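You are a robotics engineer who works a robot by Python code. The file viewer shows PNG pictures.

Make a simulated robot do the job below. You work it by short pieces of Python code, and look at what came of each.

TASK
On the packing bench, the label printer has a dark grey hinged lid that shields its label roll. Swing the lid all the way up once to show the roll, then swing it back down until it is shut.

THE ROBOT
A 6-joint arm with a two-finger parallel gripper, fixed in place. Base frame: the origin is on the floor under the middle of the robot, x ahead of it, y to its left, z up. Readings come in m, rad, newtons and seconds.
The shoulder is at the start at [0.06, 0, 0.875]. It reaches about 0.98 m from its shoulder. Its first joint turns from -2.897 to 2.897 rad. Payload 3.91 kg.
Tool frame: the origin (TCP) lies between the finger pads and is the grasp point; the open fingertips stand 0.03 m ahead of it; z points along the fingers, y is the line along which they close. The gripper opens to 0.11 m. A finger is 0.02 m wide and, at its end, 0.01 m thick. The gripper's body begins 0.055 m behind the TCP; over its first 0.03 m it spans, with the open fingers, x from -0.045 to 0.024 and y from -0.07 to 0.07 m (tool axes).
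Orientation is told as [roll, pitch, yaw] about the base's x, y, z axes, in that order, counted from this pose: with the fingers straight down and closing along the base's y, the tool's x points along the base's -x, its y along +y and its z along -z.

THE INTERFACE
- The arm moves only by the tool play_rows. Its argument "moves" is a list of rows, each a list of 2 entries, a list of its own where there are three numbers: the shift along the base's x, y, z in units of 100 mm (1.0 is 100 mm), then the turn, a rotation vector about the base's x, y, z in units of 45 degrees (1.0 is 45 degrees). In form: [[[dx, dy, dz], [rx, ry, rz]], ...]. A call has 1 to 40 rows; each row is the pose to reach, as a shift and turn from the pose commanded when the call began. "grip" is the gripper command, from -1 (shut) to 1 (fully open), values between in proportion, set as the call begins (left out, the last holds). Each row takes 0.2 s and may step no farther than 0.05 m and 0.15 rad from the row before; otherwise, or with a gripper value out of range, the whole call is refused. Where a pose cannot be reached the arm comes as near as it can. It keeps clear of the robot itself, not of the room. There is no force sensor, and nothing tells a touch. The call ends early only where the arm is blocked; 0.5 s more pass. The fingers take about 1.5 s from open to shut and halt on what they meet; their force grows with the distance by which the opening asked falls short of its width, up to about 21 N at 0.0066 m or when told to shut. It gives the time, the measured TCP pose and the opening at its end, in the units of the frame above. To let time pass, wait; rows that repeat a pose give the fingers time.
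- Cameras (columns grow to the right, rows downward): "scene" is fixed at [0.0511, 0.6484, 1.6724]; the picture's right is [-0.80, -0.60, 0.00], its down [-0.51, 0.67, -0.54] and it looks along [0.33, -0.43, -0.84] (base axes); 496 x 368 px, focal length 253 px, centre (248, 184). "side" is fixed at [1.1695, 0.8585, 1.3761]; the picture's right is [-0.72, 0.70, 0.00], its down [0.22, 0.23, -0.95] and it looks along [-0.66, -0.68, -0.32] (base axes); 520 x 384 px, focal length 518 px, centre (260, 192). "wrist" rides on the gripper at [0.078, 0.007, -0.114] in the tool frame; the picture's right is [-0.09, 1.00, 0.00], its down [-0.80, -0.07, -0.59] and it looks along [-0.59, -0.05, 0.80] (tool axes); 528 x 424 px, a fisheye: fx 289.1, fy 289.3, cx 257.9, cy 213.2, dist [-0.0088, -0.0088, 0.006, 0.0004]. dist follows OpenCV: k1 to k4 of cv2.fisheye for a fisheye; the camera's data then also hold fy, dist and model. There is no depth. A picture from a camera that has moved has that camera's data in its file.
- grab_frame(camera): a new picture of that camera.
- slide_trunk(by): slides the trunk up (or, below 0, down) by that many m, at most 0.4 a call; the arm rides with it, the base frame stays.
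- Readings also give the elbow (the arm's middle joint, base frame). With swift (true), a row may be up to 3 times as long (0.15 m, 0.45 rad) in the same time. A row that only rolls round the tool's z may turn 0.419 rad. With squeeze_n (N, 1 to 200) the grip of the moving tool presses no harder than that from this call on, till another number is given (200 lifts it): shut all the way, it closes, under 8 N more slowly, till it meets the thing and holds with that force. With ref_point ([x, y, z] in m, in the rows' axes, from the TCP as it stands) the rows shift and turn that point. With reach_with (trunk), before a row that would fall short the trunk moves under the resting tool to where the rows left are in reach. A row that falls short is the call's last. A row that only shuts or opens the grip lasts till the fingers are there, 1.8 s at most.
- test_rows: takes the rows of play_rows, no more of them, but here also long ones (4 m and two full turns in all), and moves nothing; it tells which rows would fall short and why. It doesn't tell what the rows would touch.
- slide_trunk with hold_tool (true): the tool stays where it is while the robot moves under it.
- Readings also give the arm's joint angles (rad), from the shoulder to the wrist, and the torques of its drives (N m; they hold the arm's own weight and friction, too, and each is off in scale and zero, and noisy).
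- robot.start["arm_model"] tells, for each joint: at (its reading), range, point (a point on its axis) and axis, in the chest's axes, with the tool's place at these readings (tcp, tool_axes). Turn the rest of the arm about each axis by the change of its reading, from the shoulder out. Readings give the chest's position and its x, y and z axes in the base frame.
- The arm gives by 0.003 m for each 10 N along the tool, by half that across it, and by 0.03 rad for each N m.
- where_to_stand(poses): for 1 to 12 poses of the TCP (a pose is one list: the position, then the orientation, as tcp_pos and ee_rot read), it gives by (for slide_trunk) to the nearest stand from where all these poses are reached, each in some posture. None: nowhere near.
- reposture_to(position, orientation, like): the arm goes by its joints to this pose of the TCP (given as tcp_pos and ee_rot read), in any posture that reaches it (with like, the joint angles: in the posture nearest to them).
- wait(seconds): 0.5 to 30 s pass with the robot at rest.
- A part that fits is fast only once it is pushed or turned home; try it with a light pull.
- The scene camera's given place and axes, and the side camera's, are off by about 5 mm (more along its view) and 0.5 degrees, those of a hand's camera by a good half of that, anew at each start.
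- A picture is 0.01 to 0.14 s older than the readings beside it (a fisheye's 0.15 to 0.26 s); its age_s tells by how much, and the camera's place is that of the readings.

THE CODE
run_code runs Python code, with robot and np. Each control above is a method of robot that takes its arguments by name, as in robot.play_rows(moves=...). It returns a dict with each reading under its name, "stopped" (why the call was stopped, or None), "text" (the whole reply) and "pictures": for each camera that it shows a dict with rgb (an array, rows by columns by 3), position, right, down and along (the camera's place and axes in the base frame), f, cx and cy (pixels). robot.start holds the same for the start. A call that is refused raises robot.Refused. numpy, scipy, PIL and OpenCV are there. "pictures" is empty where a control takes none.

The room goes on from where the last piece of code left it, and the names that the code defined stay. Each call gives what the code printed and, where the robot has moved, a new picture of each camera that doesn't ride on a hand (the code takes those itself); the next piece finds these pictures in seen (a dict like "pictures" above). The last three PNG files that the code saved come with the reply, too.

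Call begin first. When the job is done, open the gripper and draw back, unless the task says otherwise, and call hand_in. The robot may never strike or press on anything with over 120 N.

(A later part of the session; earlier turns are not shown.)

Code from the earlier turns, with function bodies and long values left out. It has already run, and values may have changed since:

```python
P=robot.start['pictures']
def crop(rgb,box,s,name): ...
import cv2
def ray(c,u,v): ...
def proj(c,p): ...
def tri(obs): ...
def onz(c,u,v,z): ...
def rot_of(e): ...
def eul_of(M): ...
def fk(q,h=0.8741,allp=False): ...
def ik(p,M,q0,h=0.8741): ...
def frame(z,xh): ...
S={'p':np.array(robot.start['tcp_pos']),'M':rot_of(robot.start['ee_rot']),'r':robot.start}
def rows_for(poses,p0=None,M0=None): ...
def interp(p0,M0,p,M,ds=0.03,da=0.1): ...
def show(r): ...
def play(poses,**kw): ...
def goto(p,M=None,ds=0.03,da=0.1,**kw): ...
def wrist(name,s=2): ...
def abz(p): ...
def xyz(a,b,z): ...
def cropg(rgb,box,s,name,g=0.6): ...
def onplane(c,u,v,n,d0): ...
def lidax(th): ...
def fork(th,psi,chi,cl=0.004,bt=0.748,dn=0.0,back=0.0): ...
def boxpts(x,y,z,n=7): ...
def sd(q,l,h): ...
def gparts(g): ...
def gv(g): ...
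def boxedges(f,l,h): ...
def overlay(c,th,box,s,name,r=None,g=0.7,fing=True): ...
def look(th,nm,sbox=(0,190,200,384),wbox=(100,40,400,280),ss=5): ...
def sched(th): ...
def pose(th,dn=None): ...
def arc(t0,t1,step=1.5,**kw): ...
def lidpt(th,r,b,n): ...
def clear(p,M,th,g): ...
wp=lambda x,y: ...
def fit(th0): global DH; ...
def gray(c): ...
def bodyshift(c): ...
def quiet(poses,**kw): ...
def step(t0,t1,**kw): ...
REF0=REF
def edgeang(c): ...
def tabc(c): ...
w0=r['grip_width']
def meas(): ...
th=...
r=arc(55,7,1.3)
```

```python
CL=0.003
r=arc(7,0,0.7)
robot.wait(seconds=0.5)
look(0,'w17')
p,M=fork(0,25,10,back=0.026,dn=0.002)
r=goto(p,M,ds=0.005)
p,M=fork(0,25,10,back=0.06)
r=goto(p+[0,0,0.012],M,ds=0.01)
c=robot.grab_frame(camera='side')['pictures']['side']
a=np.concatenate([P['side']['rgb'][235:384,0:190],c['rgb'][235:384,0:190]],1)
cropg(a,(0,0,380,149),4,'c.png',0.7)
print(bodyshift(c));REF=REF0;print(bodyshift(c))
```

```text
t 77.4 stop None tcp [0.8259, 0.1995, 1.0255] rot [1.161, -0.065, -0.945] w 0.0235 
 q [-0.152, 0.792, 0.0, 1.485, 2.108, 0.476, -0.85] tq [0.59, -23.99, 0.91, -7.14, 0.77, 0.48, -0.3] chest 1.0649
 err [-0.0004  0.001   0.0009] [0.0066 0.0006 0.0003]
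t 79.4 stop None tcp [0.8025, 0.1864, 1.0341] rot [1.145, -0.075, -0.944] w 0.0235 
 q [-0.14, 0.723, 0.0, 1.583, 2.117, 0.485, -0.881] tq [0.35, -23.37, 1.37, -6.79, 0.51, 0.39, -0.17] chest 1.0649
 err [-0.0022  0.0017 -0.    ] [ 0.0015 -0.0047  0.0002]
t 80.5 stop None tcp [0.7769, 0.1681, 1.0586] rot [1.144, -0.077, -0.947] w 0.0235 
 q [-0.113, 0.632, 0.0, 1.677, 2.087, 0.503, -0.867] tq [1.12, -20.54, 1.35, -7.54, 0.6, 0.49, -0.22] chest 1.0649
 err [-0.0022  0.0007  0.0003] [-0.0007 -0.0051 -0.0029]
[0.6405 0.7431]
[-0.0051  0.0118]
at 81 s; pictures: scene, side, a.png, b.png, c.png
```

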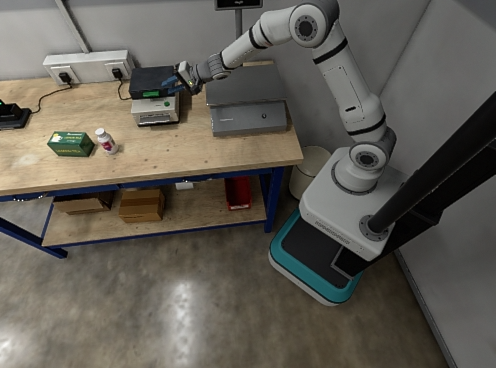

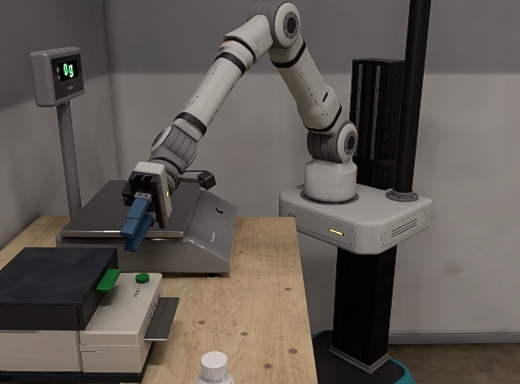

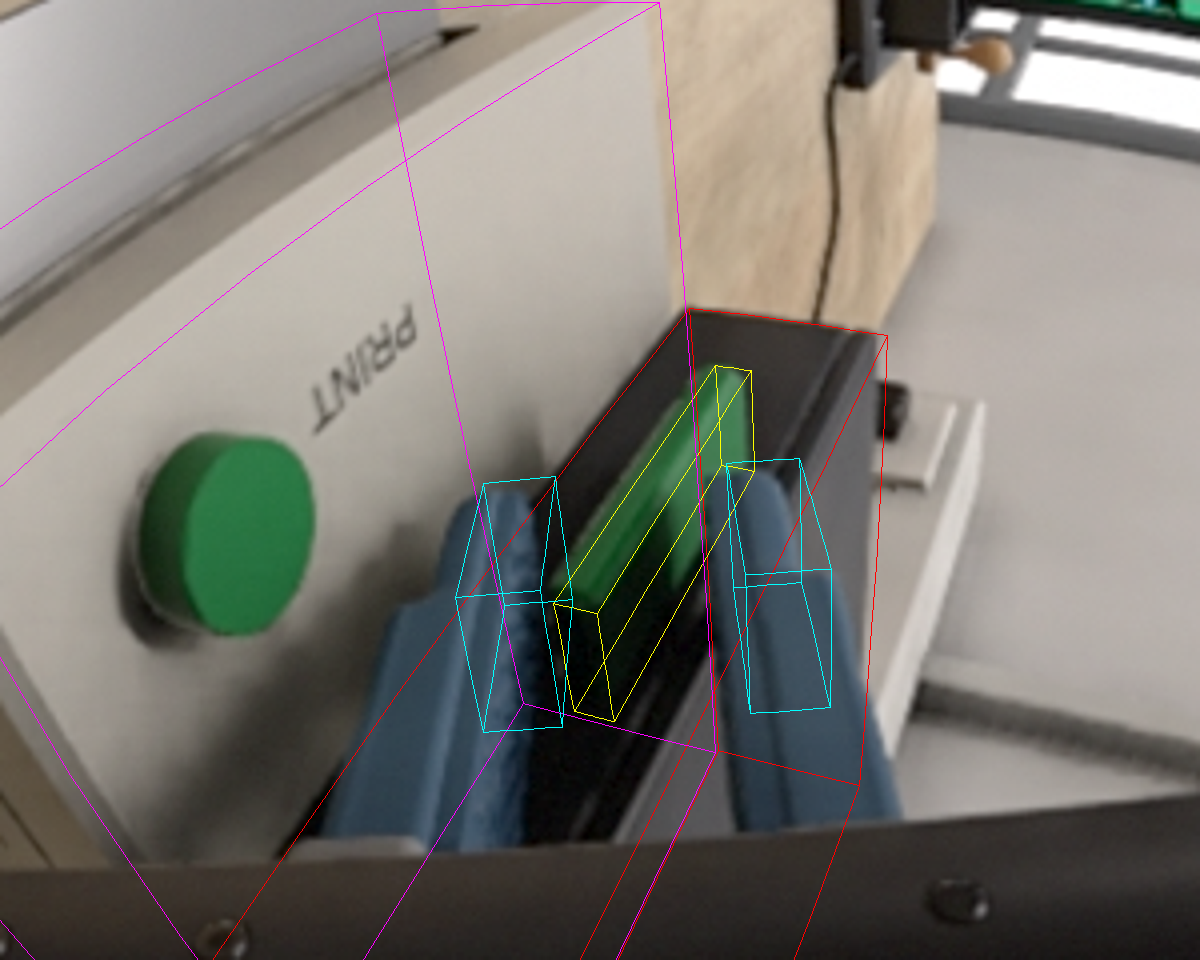

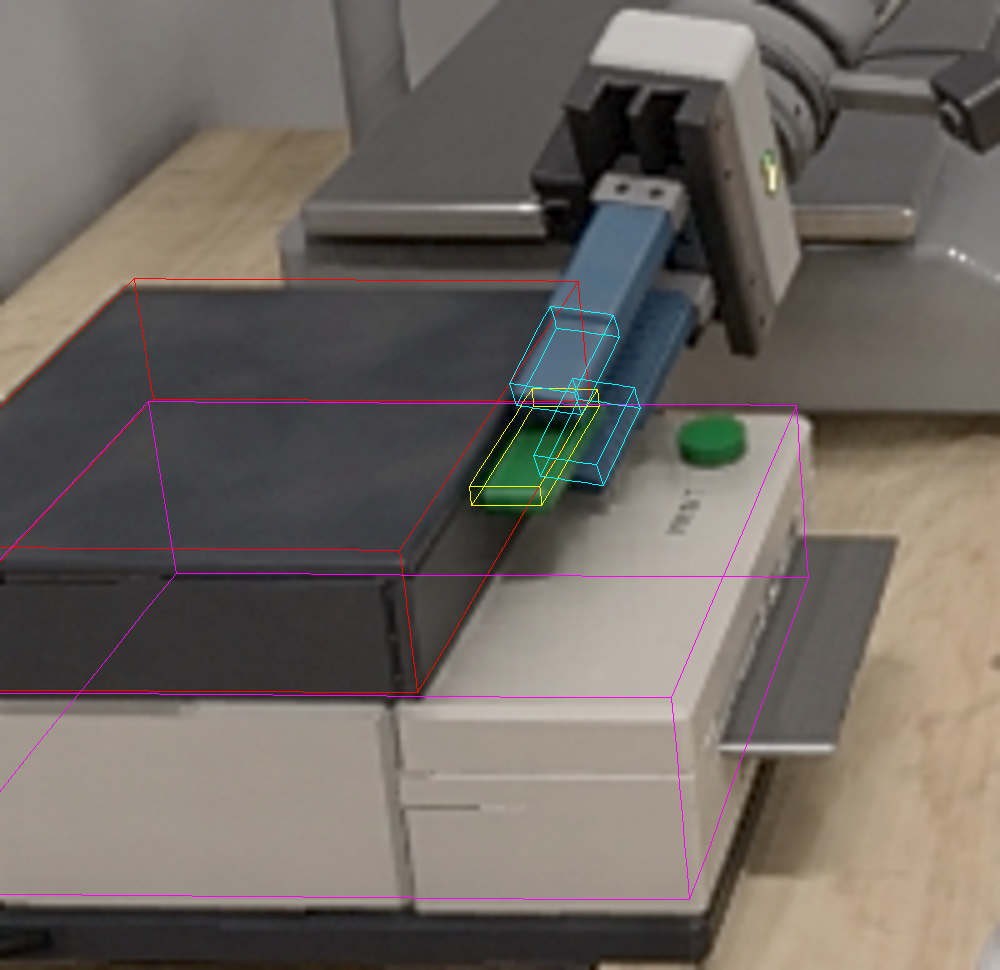

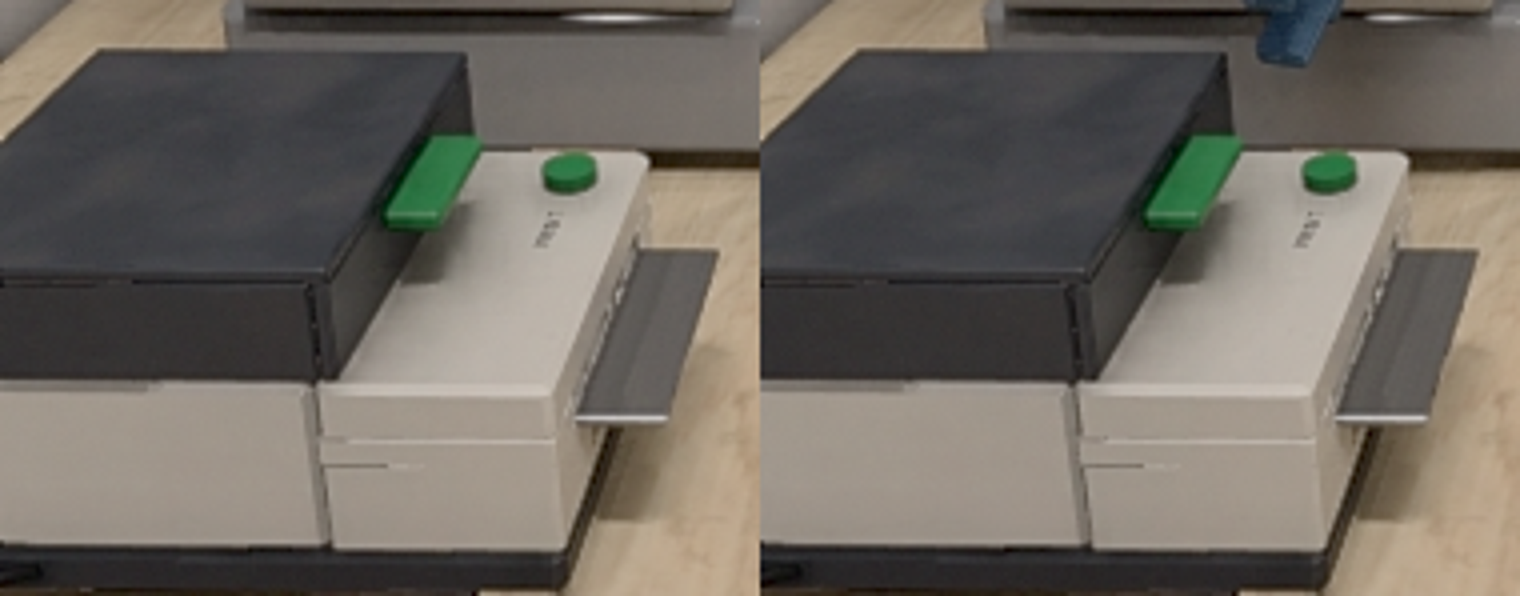

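```python
r=goto(S['p']+[-0.03,0.01,0.10],ds=0.02)
r=goto(np.array([0.60,0.22,1.22]),ds=0.025,grip=1.0)
robot.wait(seconds=2)
c=robot.grab_frame(camera='side')['pictures']['side'];c2=robot.grab_frame(camera='scene')['pictures']['scene']
x0,y0,x1,y1=5,258,120,335
Wm=np.eye(2,3,dtype=np.float32)
print('lid shift px',cv2.findTransformECC(REF0[y0:y1,x0:x1],gray(c)[y0:y1,x0:x1],Wm,cv2.MOTION_TRANSLATION,(3,60,1e-5),None,3)[1][:,2],'body',bodyshift(c))
cropg(np.concatenate([P['side']['rgb'][30:384,0:320],c['rgb'][30:384,0:320]],1),(0,0,640,354),2.2,'a.png',0.8)
wrist('w18')
```

```text
t 82.2 stop None tcp [0.7483, 0.1777, 1.157] rot [1.141, -0.076, -0.945] w 0.0235 
 q [-0.136, 0.445, 0.0, 1.693, 1.789, 0.422, -0.522] tq [0.85, -19.33, 1.07, -7.25, 0.75, 0.26, -0.26] chest 1.0649
 err [-0.0008  0.0003 -0.0013] [-0.0017 -0.0021 -0.0011]
t 84.0 stop None tcp [0.5986, 0.2207, 1.2216] rot [1.139, -0.077, -0.941] w 0.1097 
 q [-0.295, 0.063, 0.0, 2.039, 1.859, 0.284, -0.511] tq [0.57, -11.05, 1.1, -8.01, 0.51, 0.15, -0.23] chest 1.0649
 err [-0.0014  0.0007  0.0016] [-0.0036 -0.001   0.0028]
lid shift px [-0.0233 -0.0123] body [-0.0085 -0.0057]
at 86 s; pictures: scene, side, a.png, w18.png
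```

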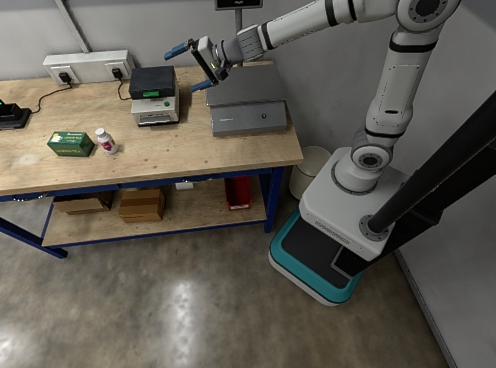

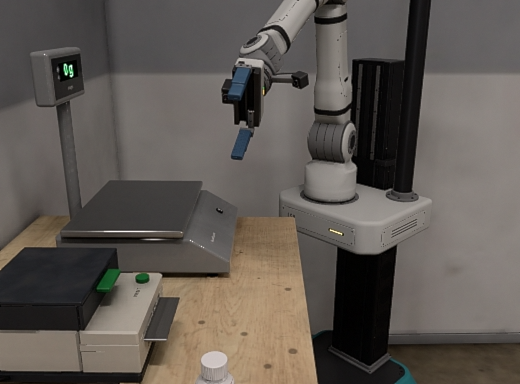

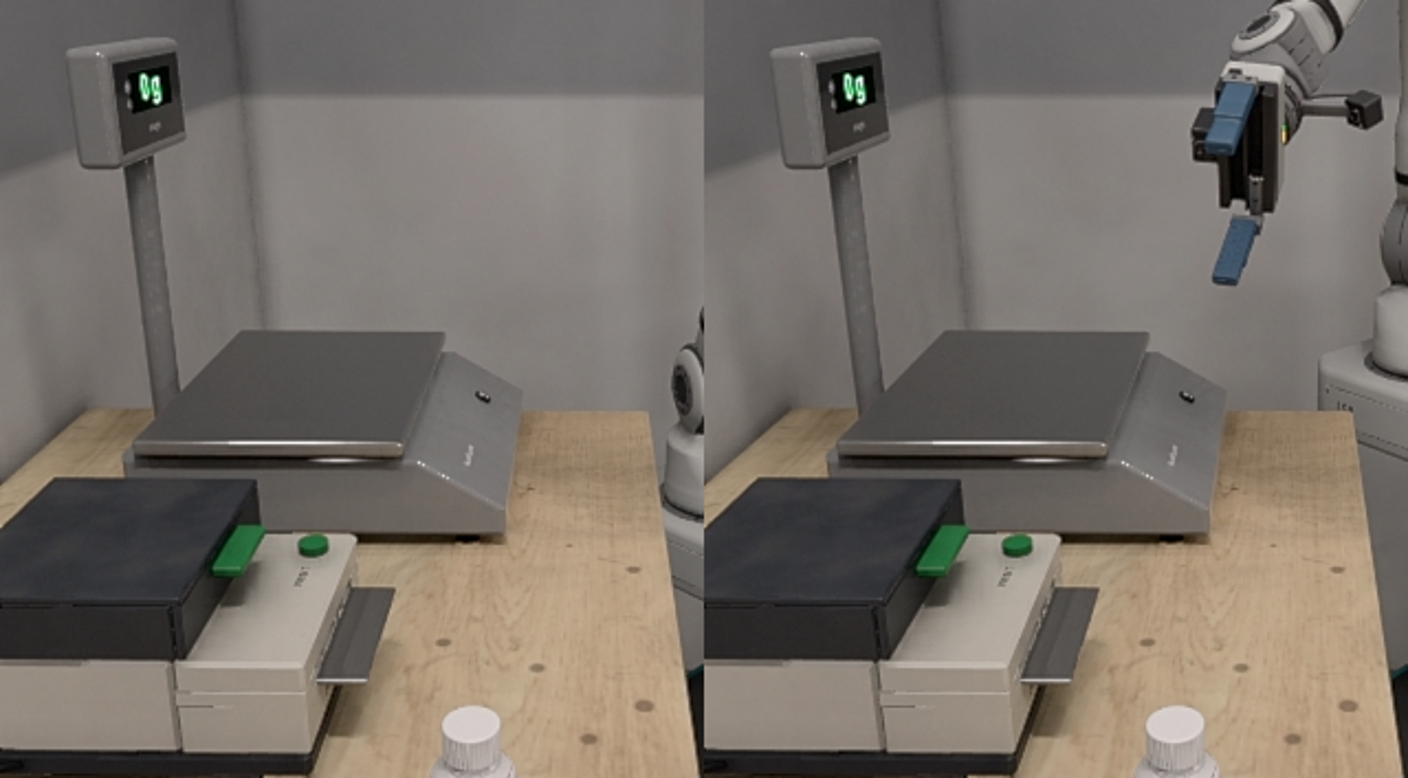

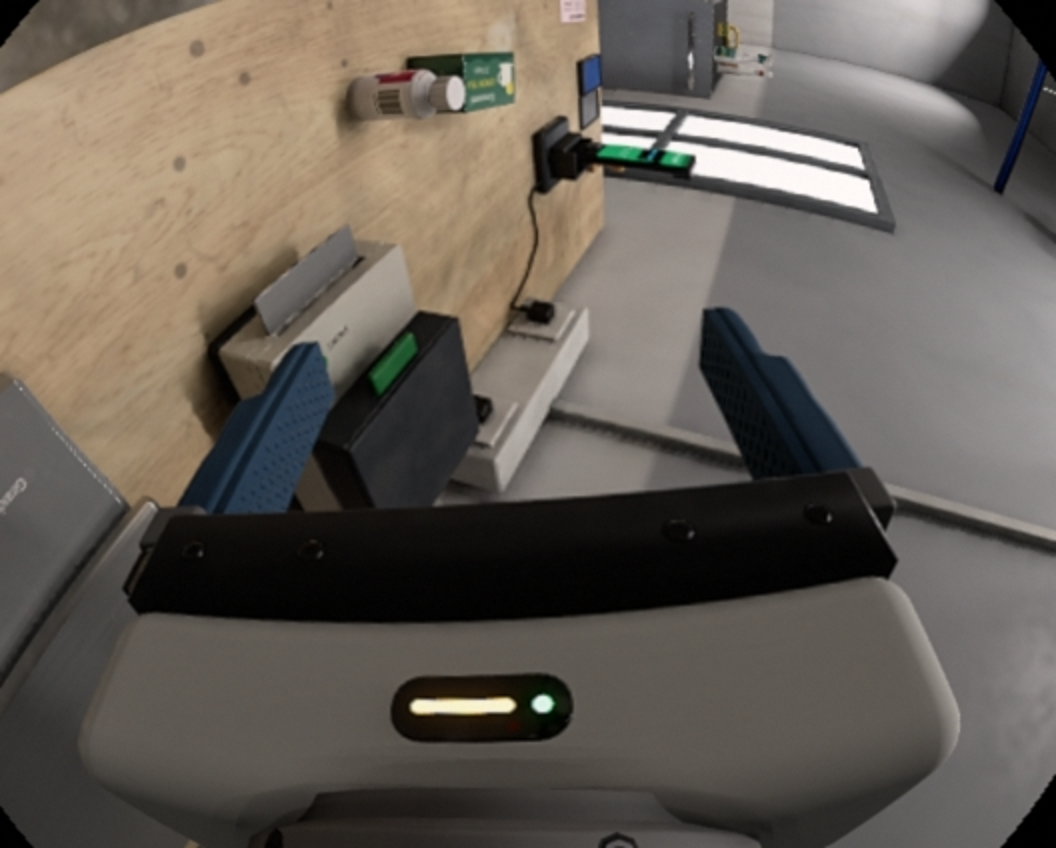

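Request:
hand_in()

```text
Handed in.
```

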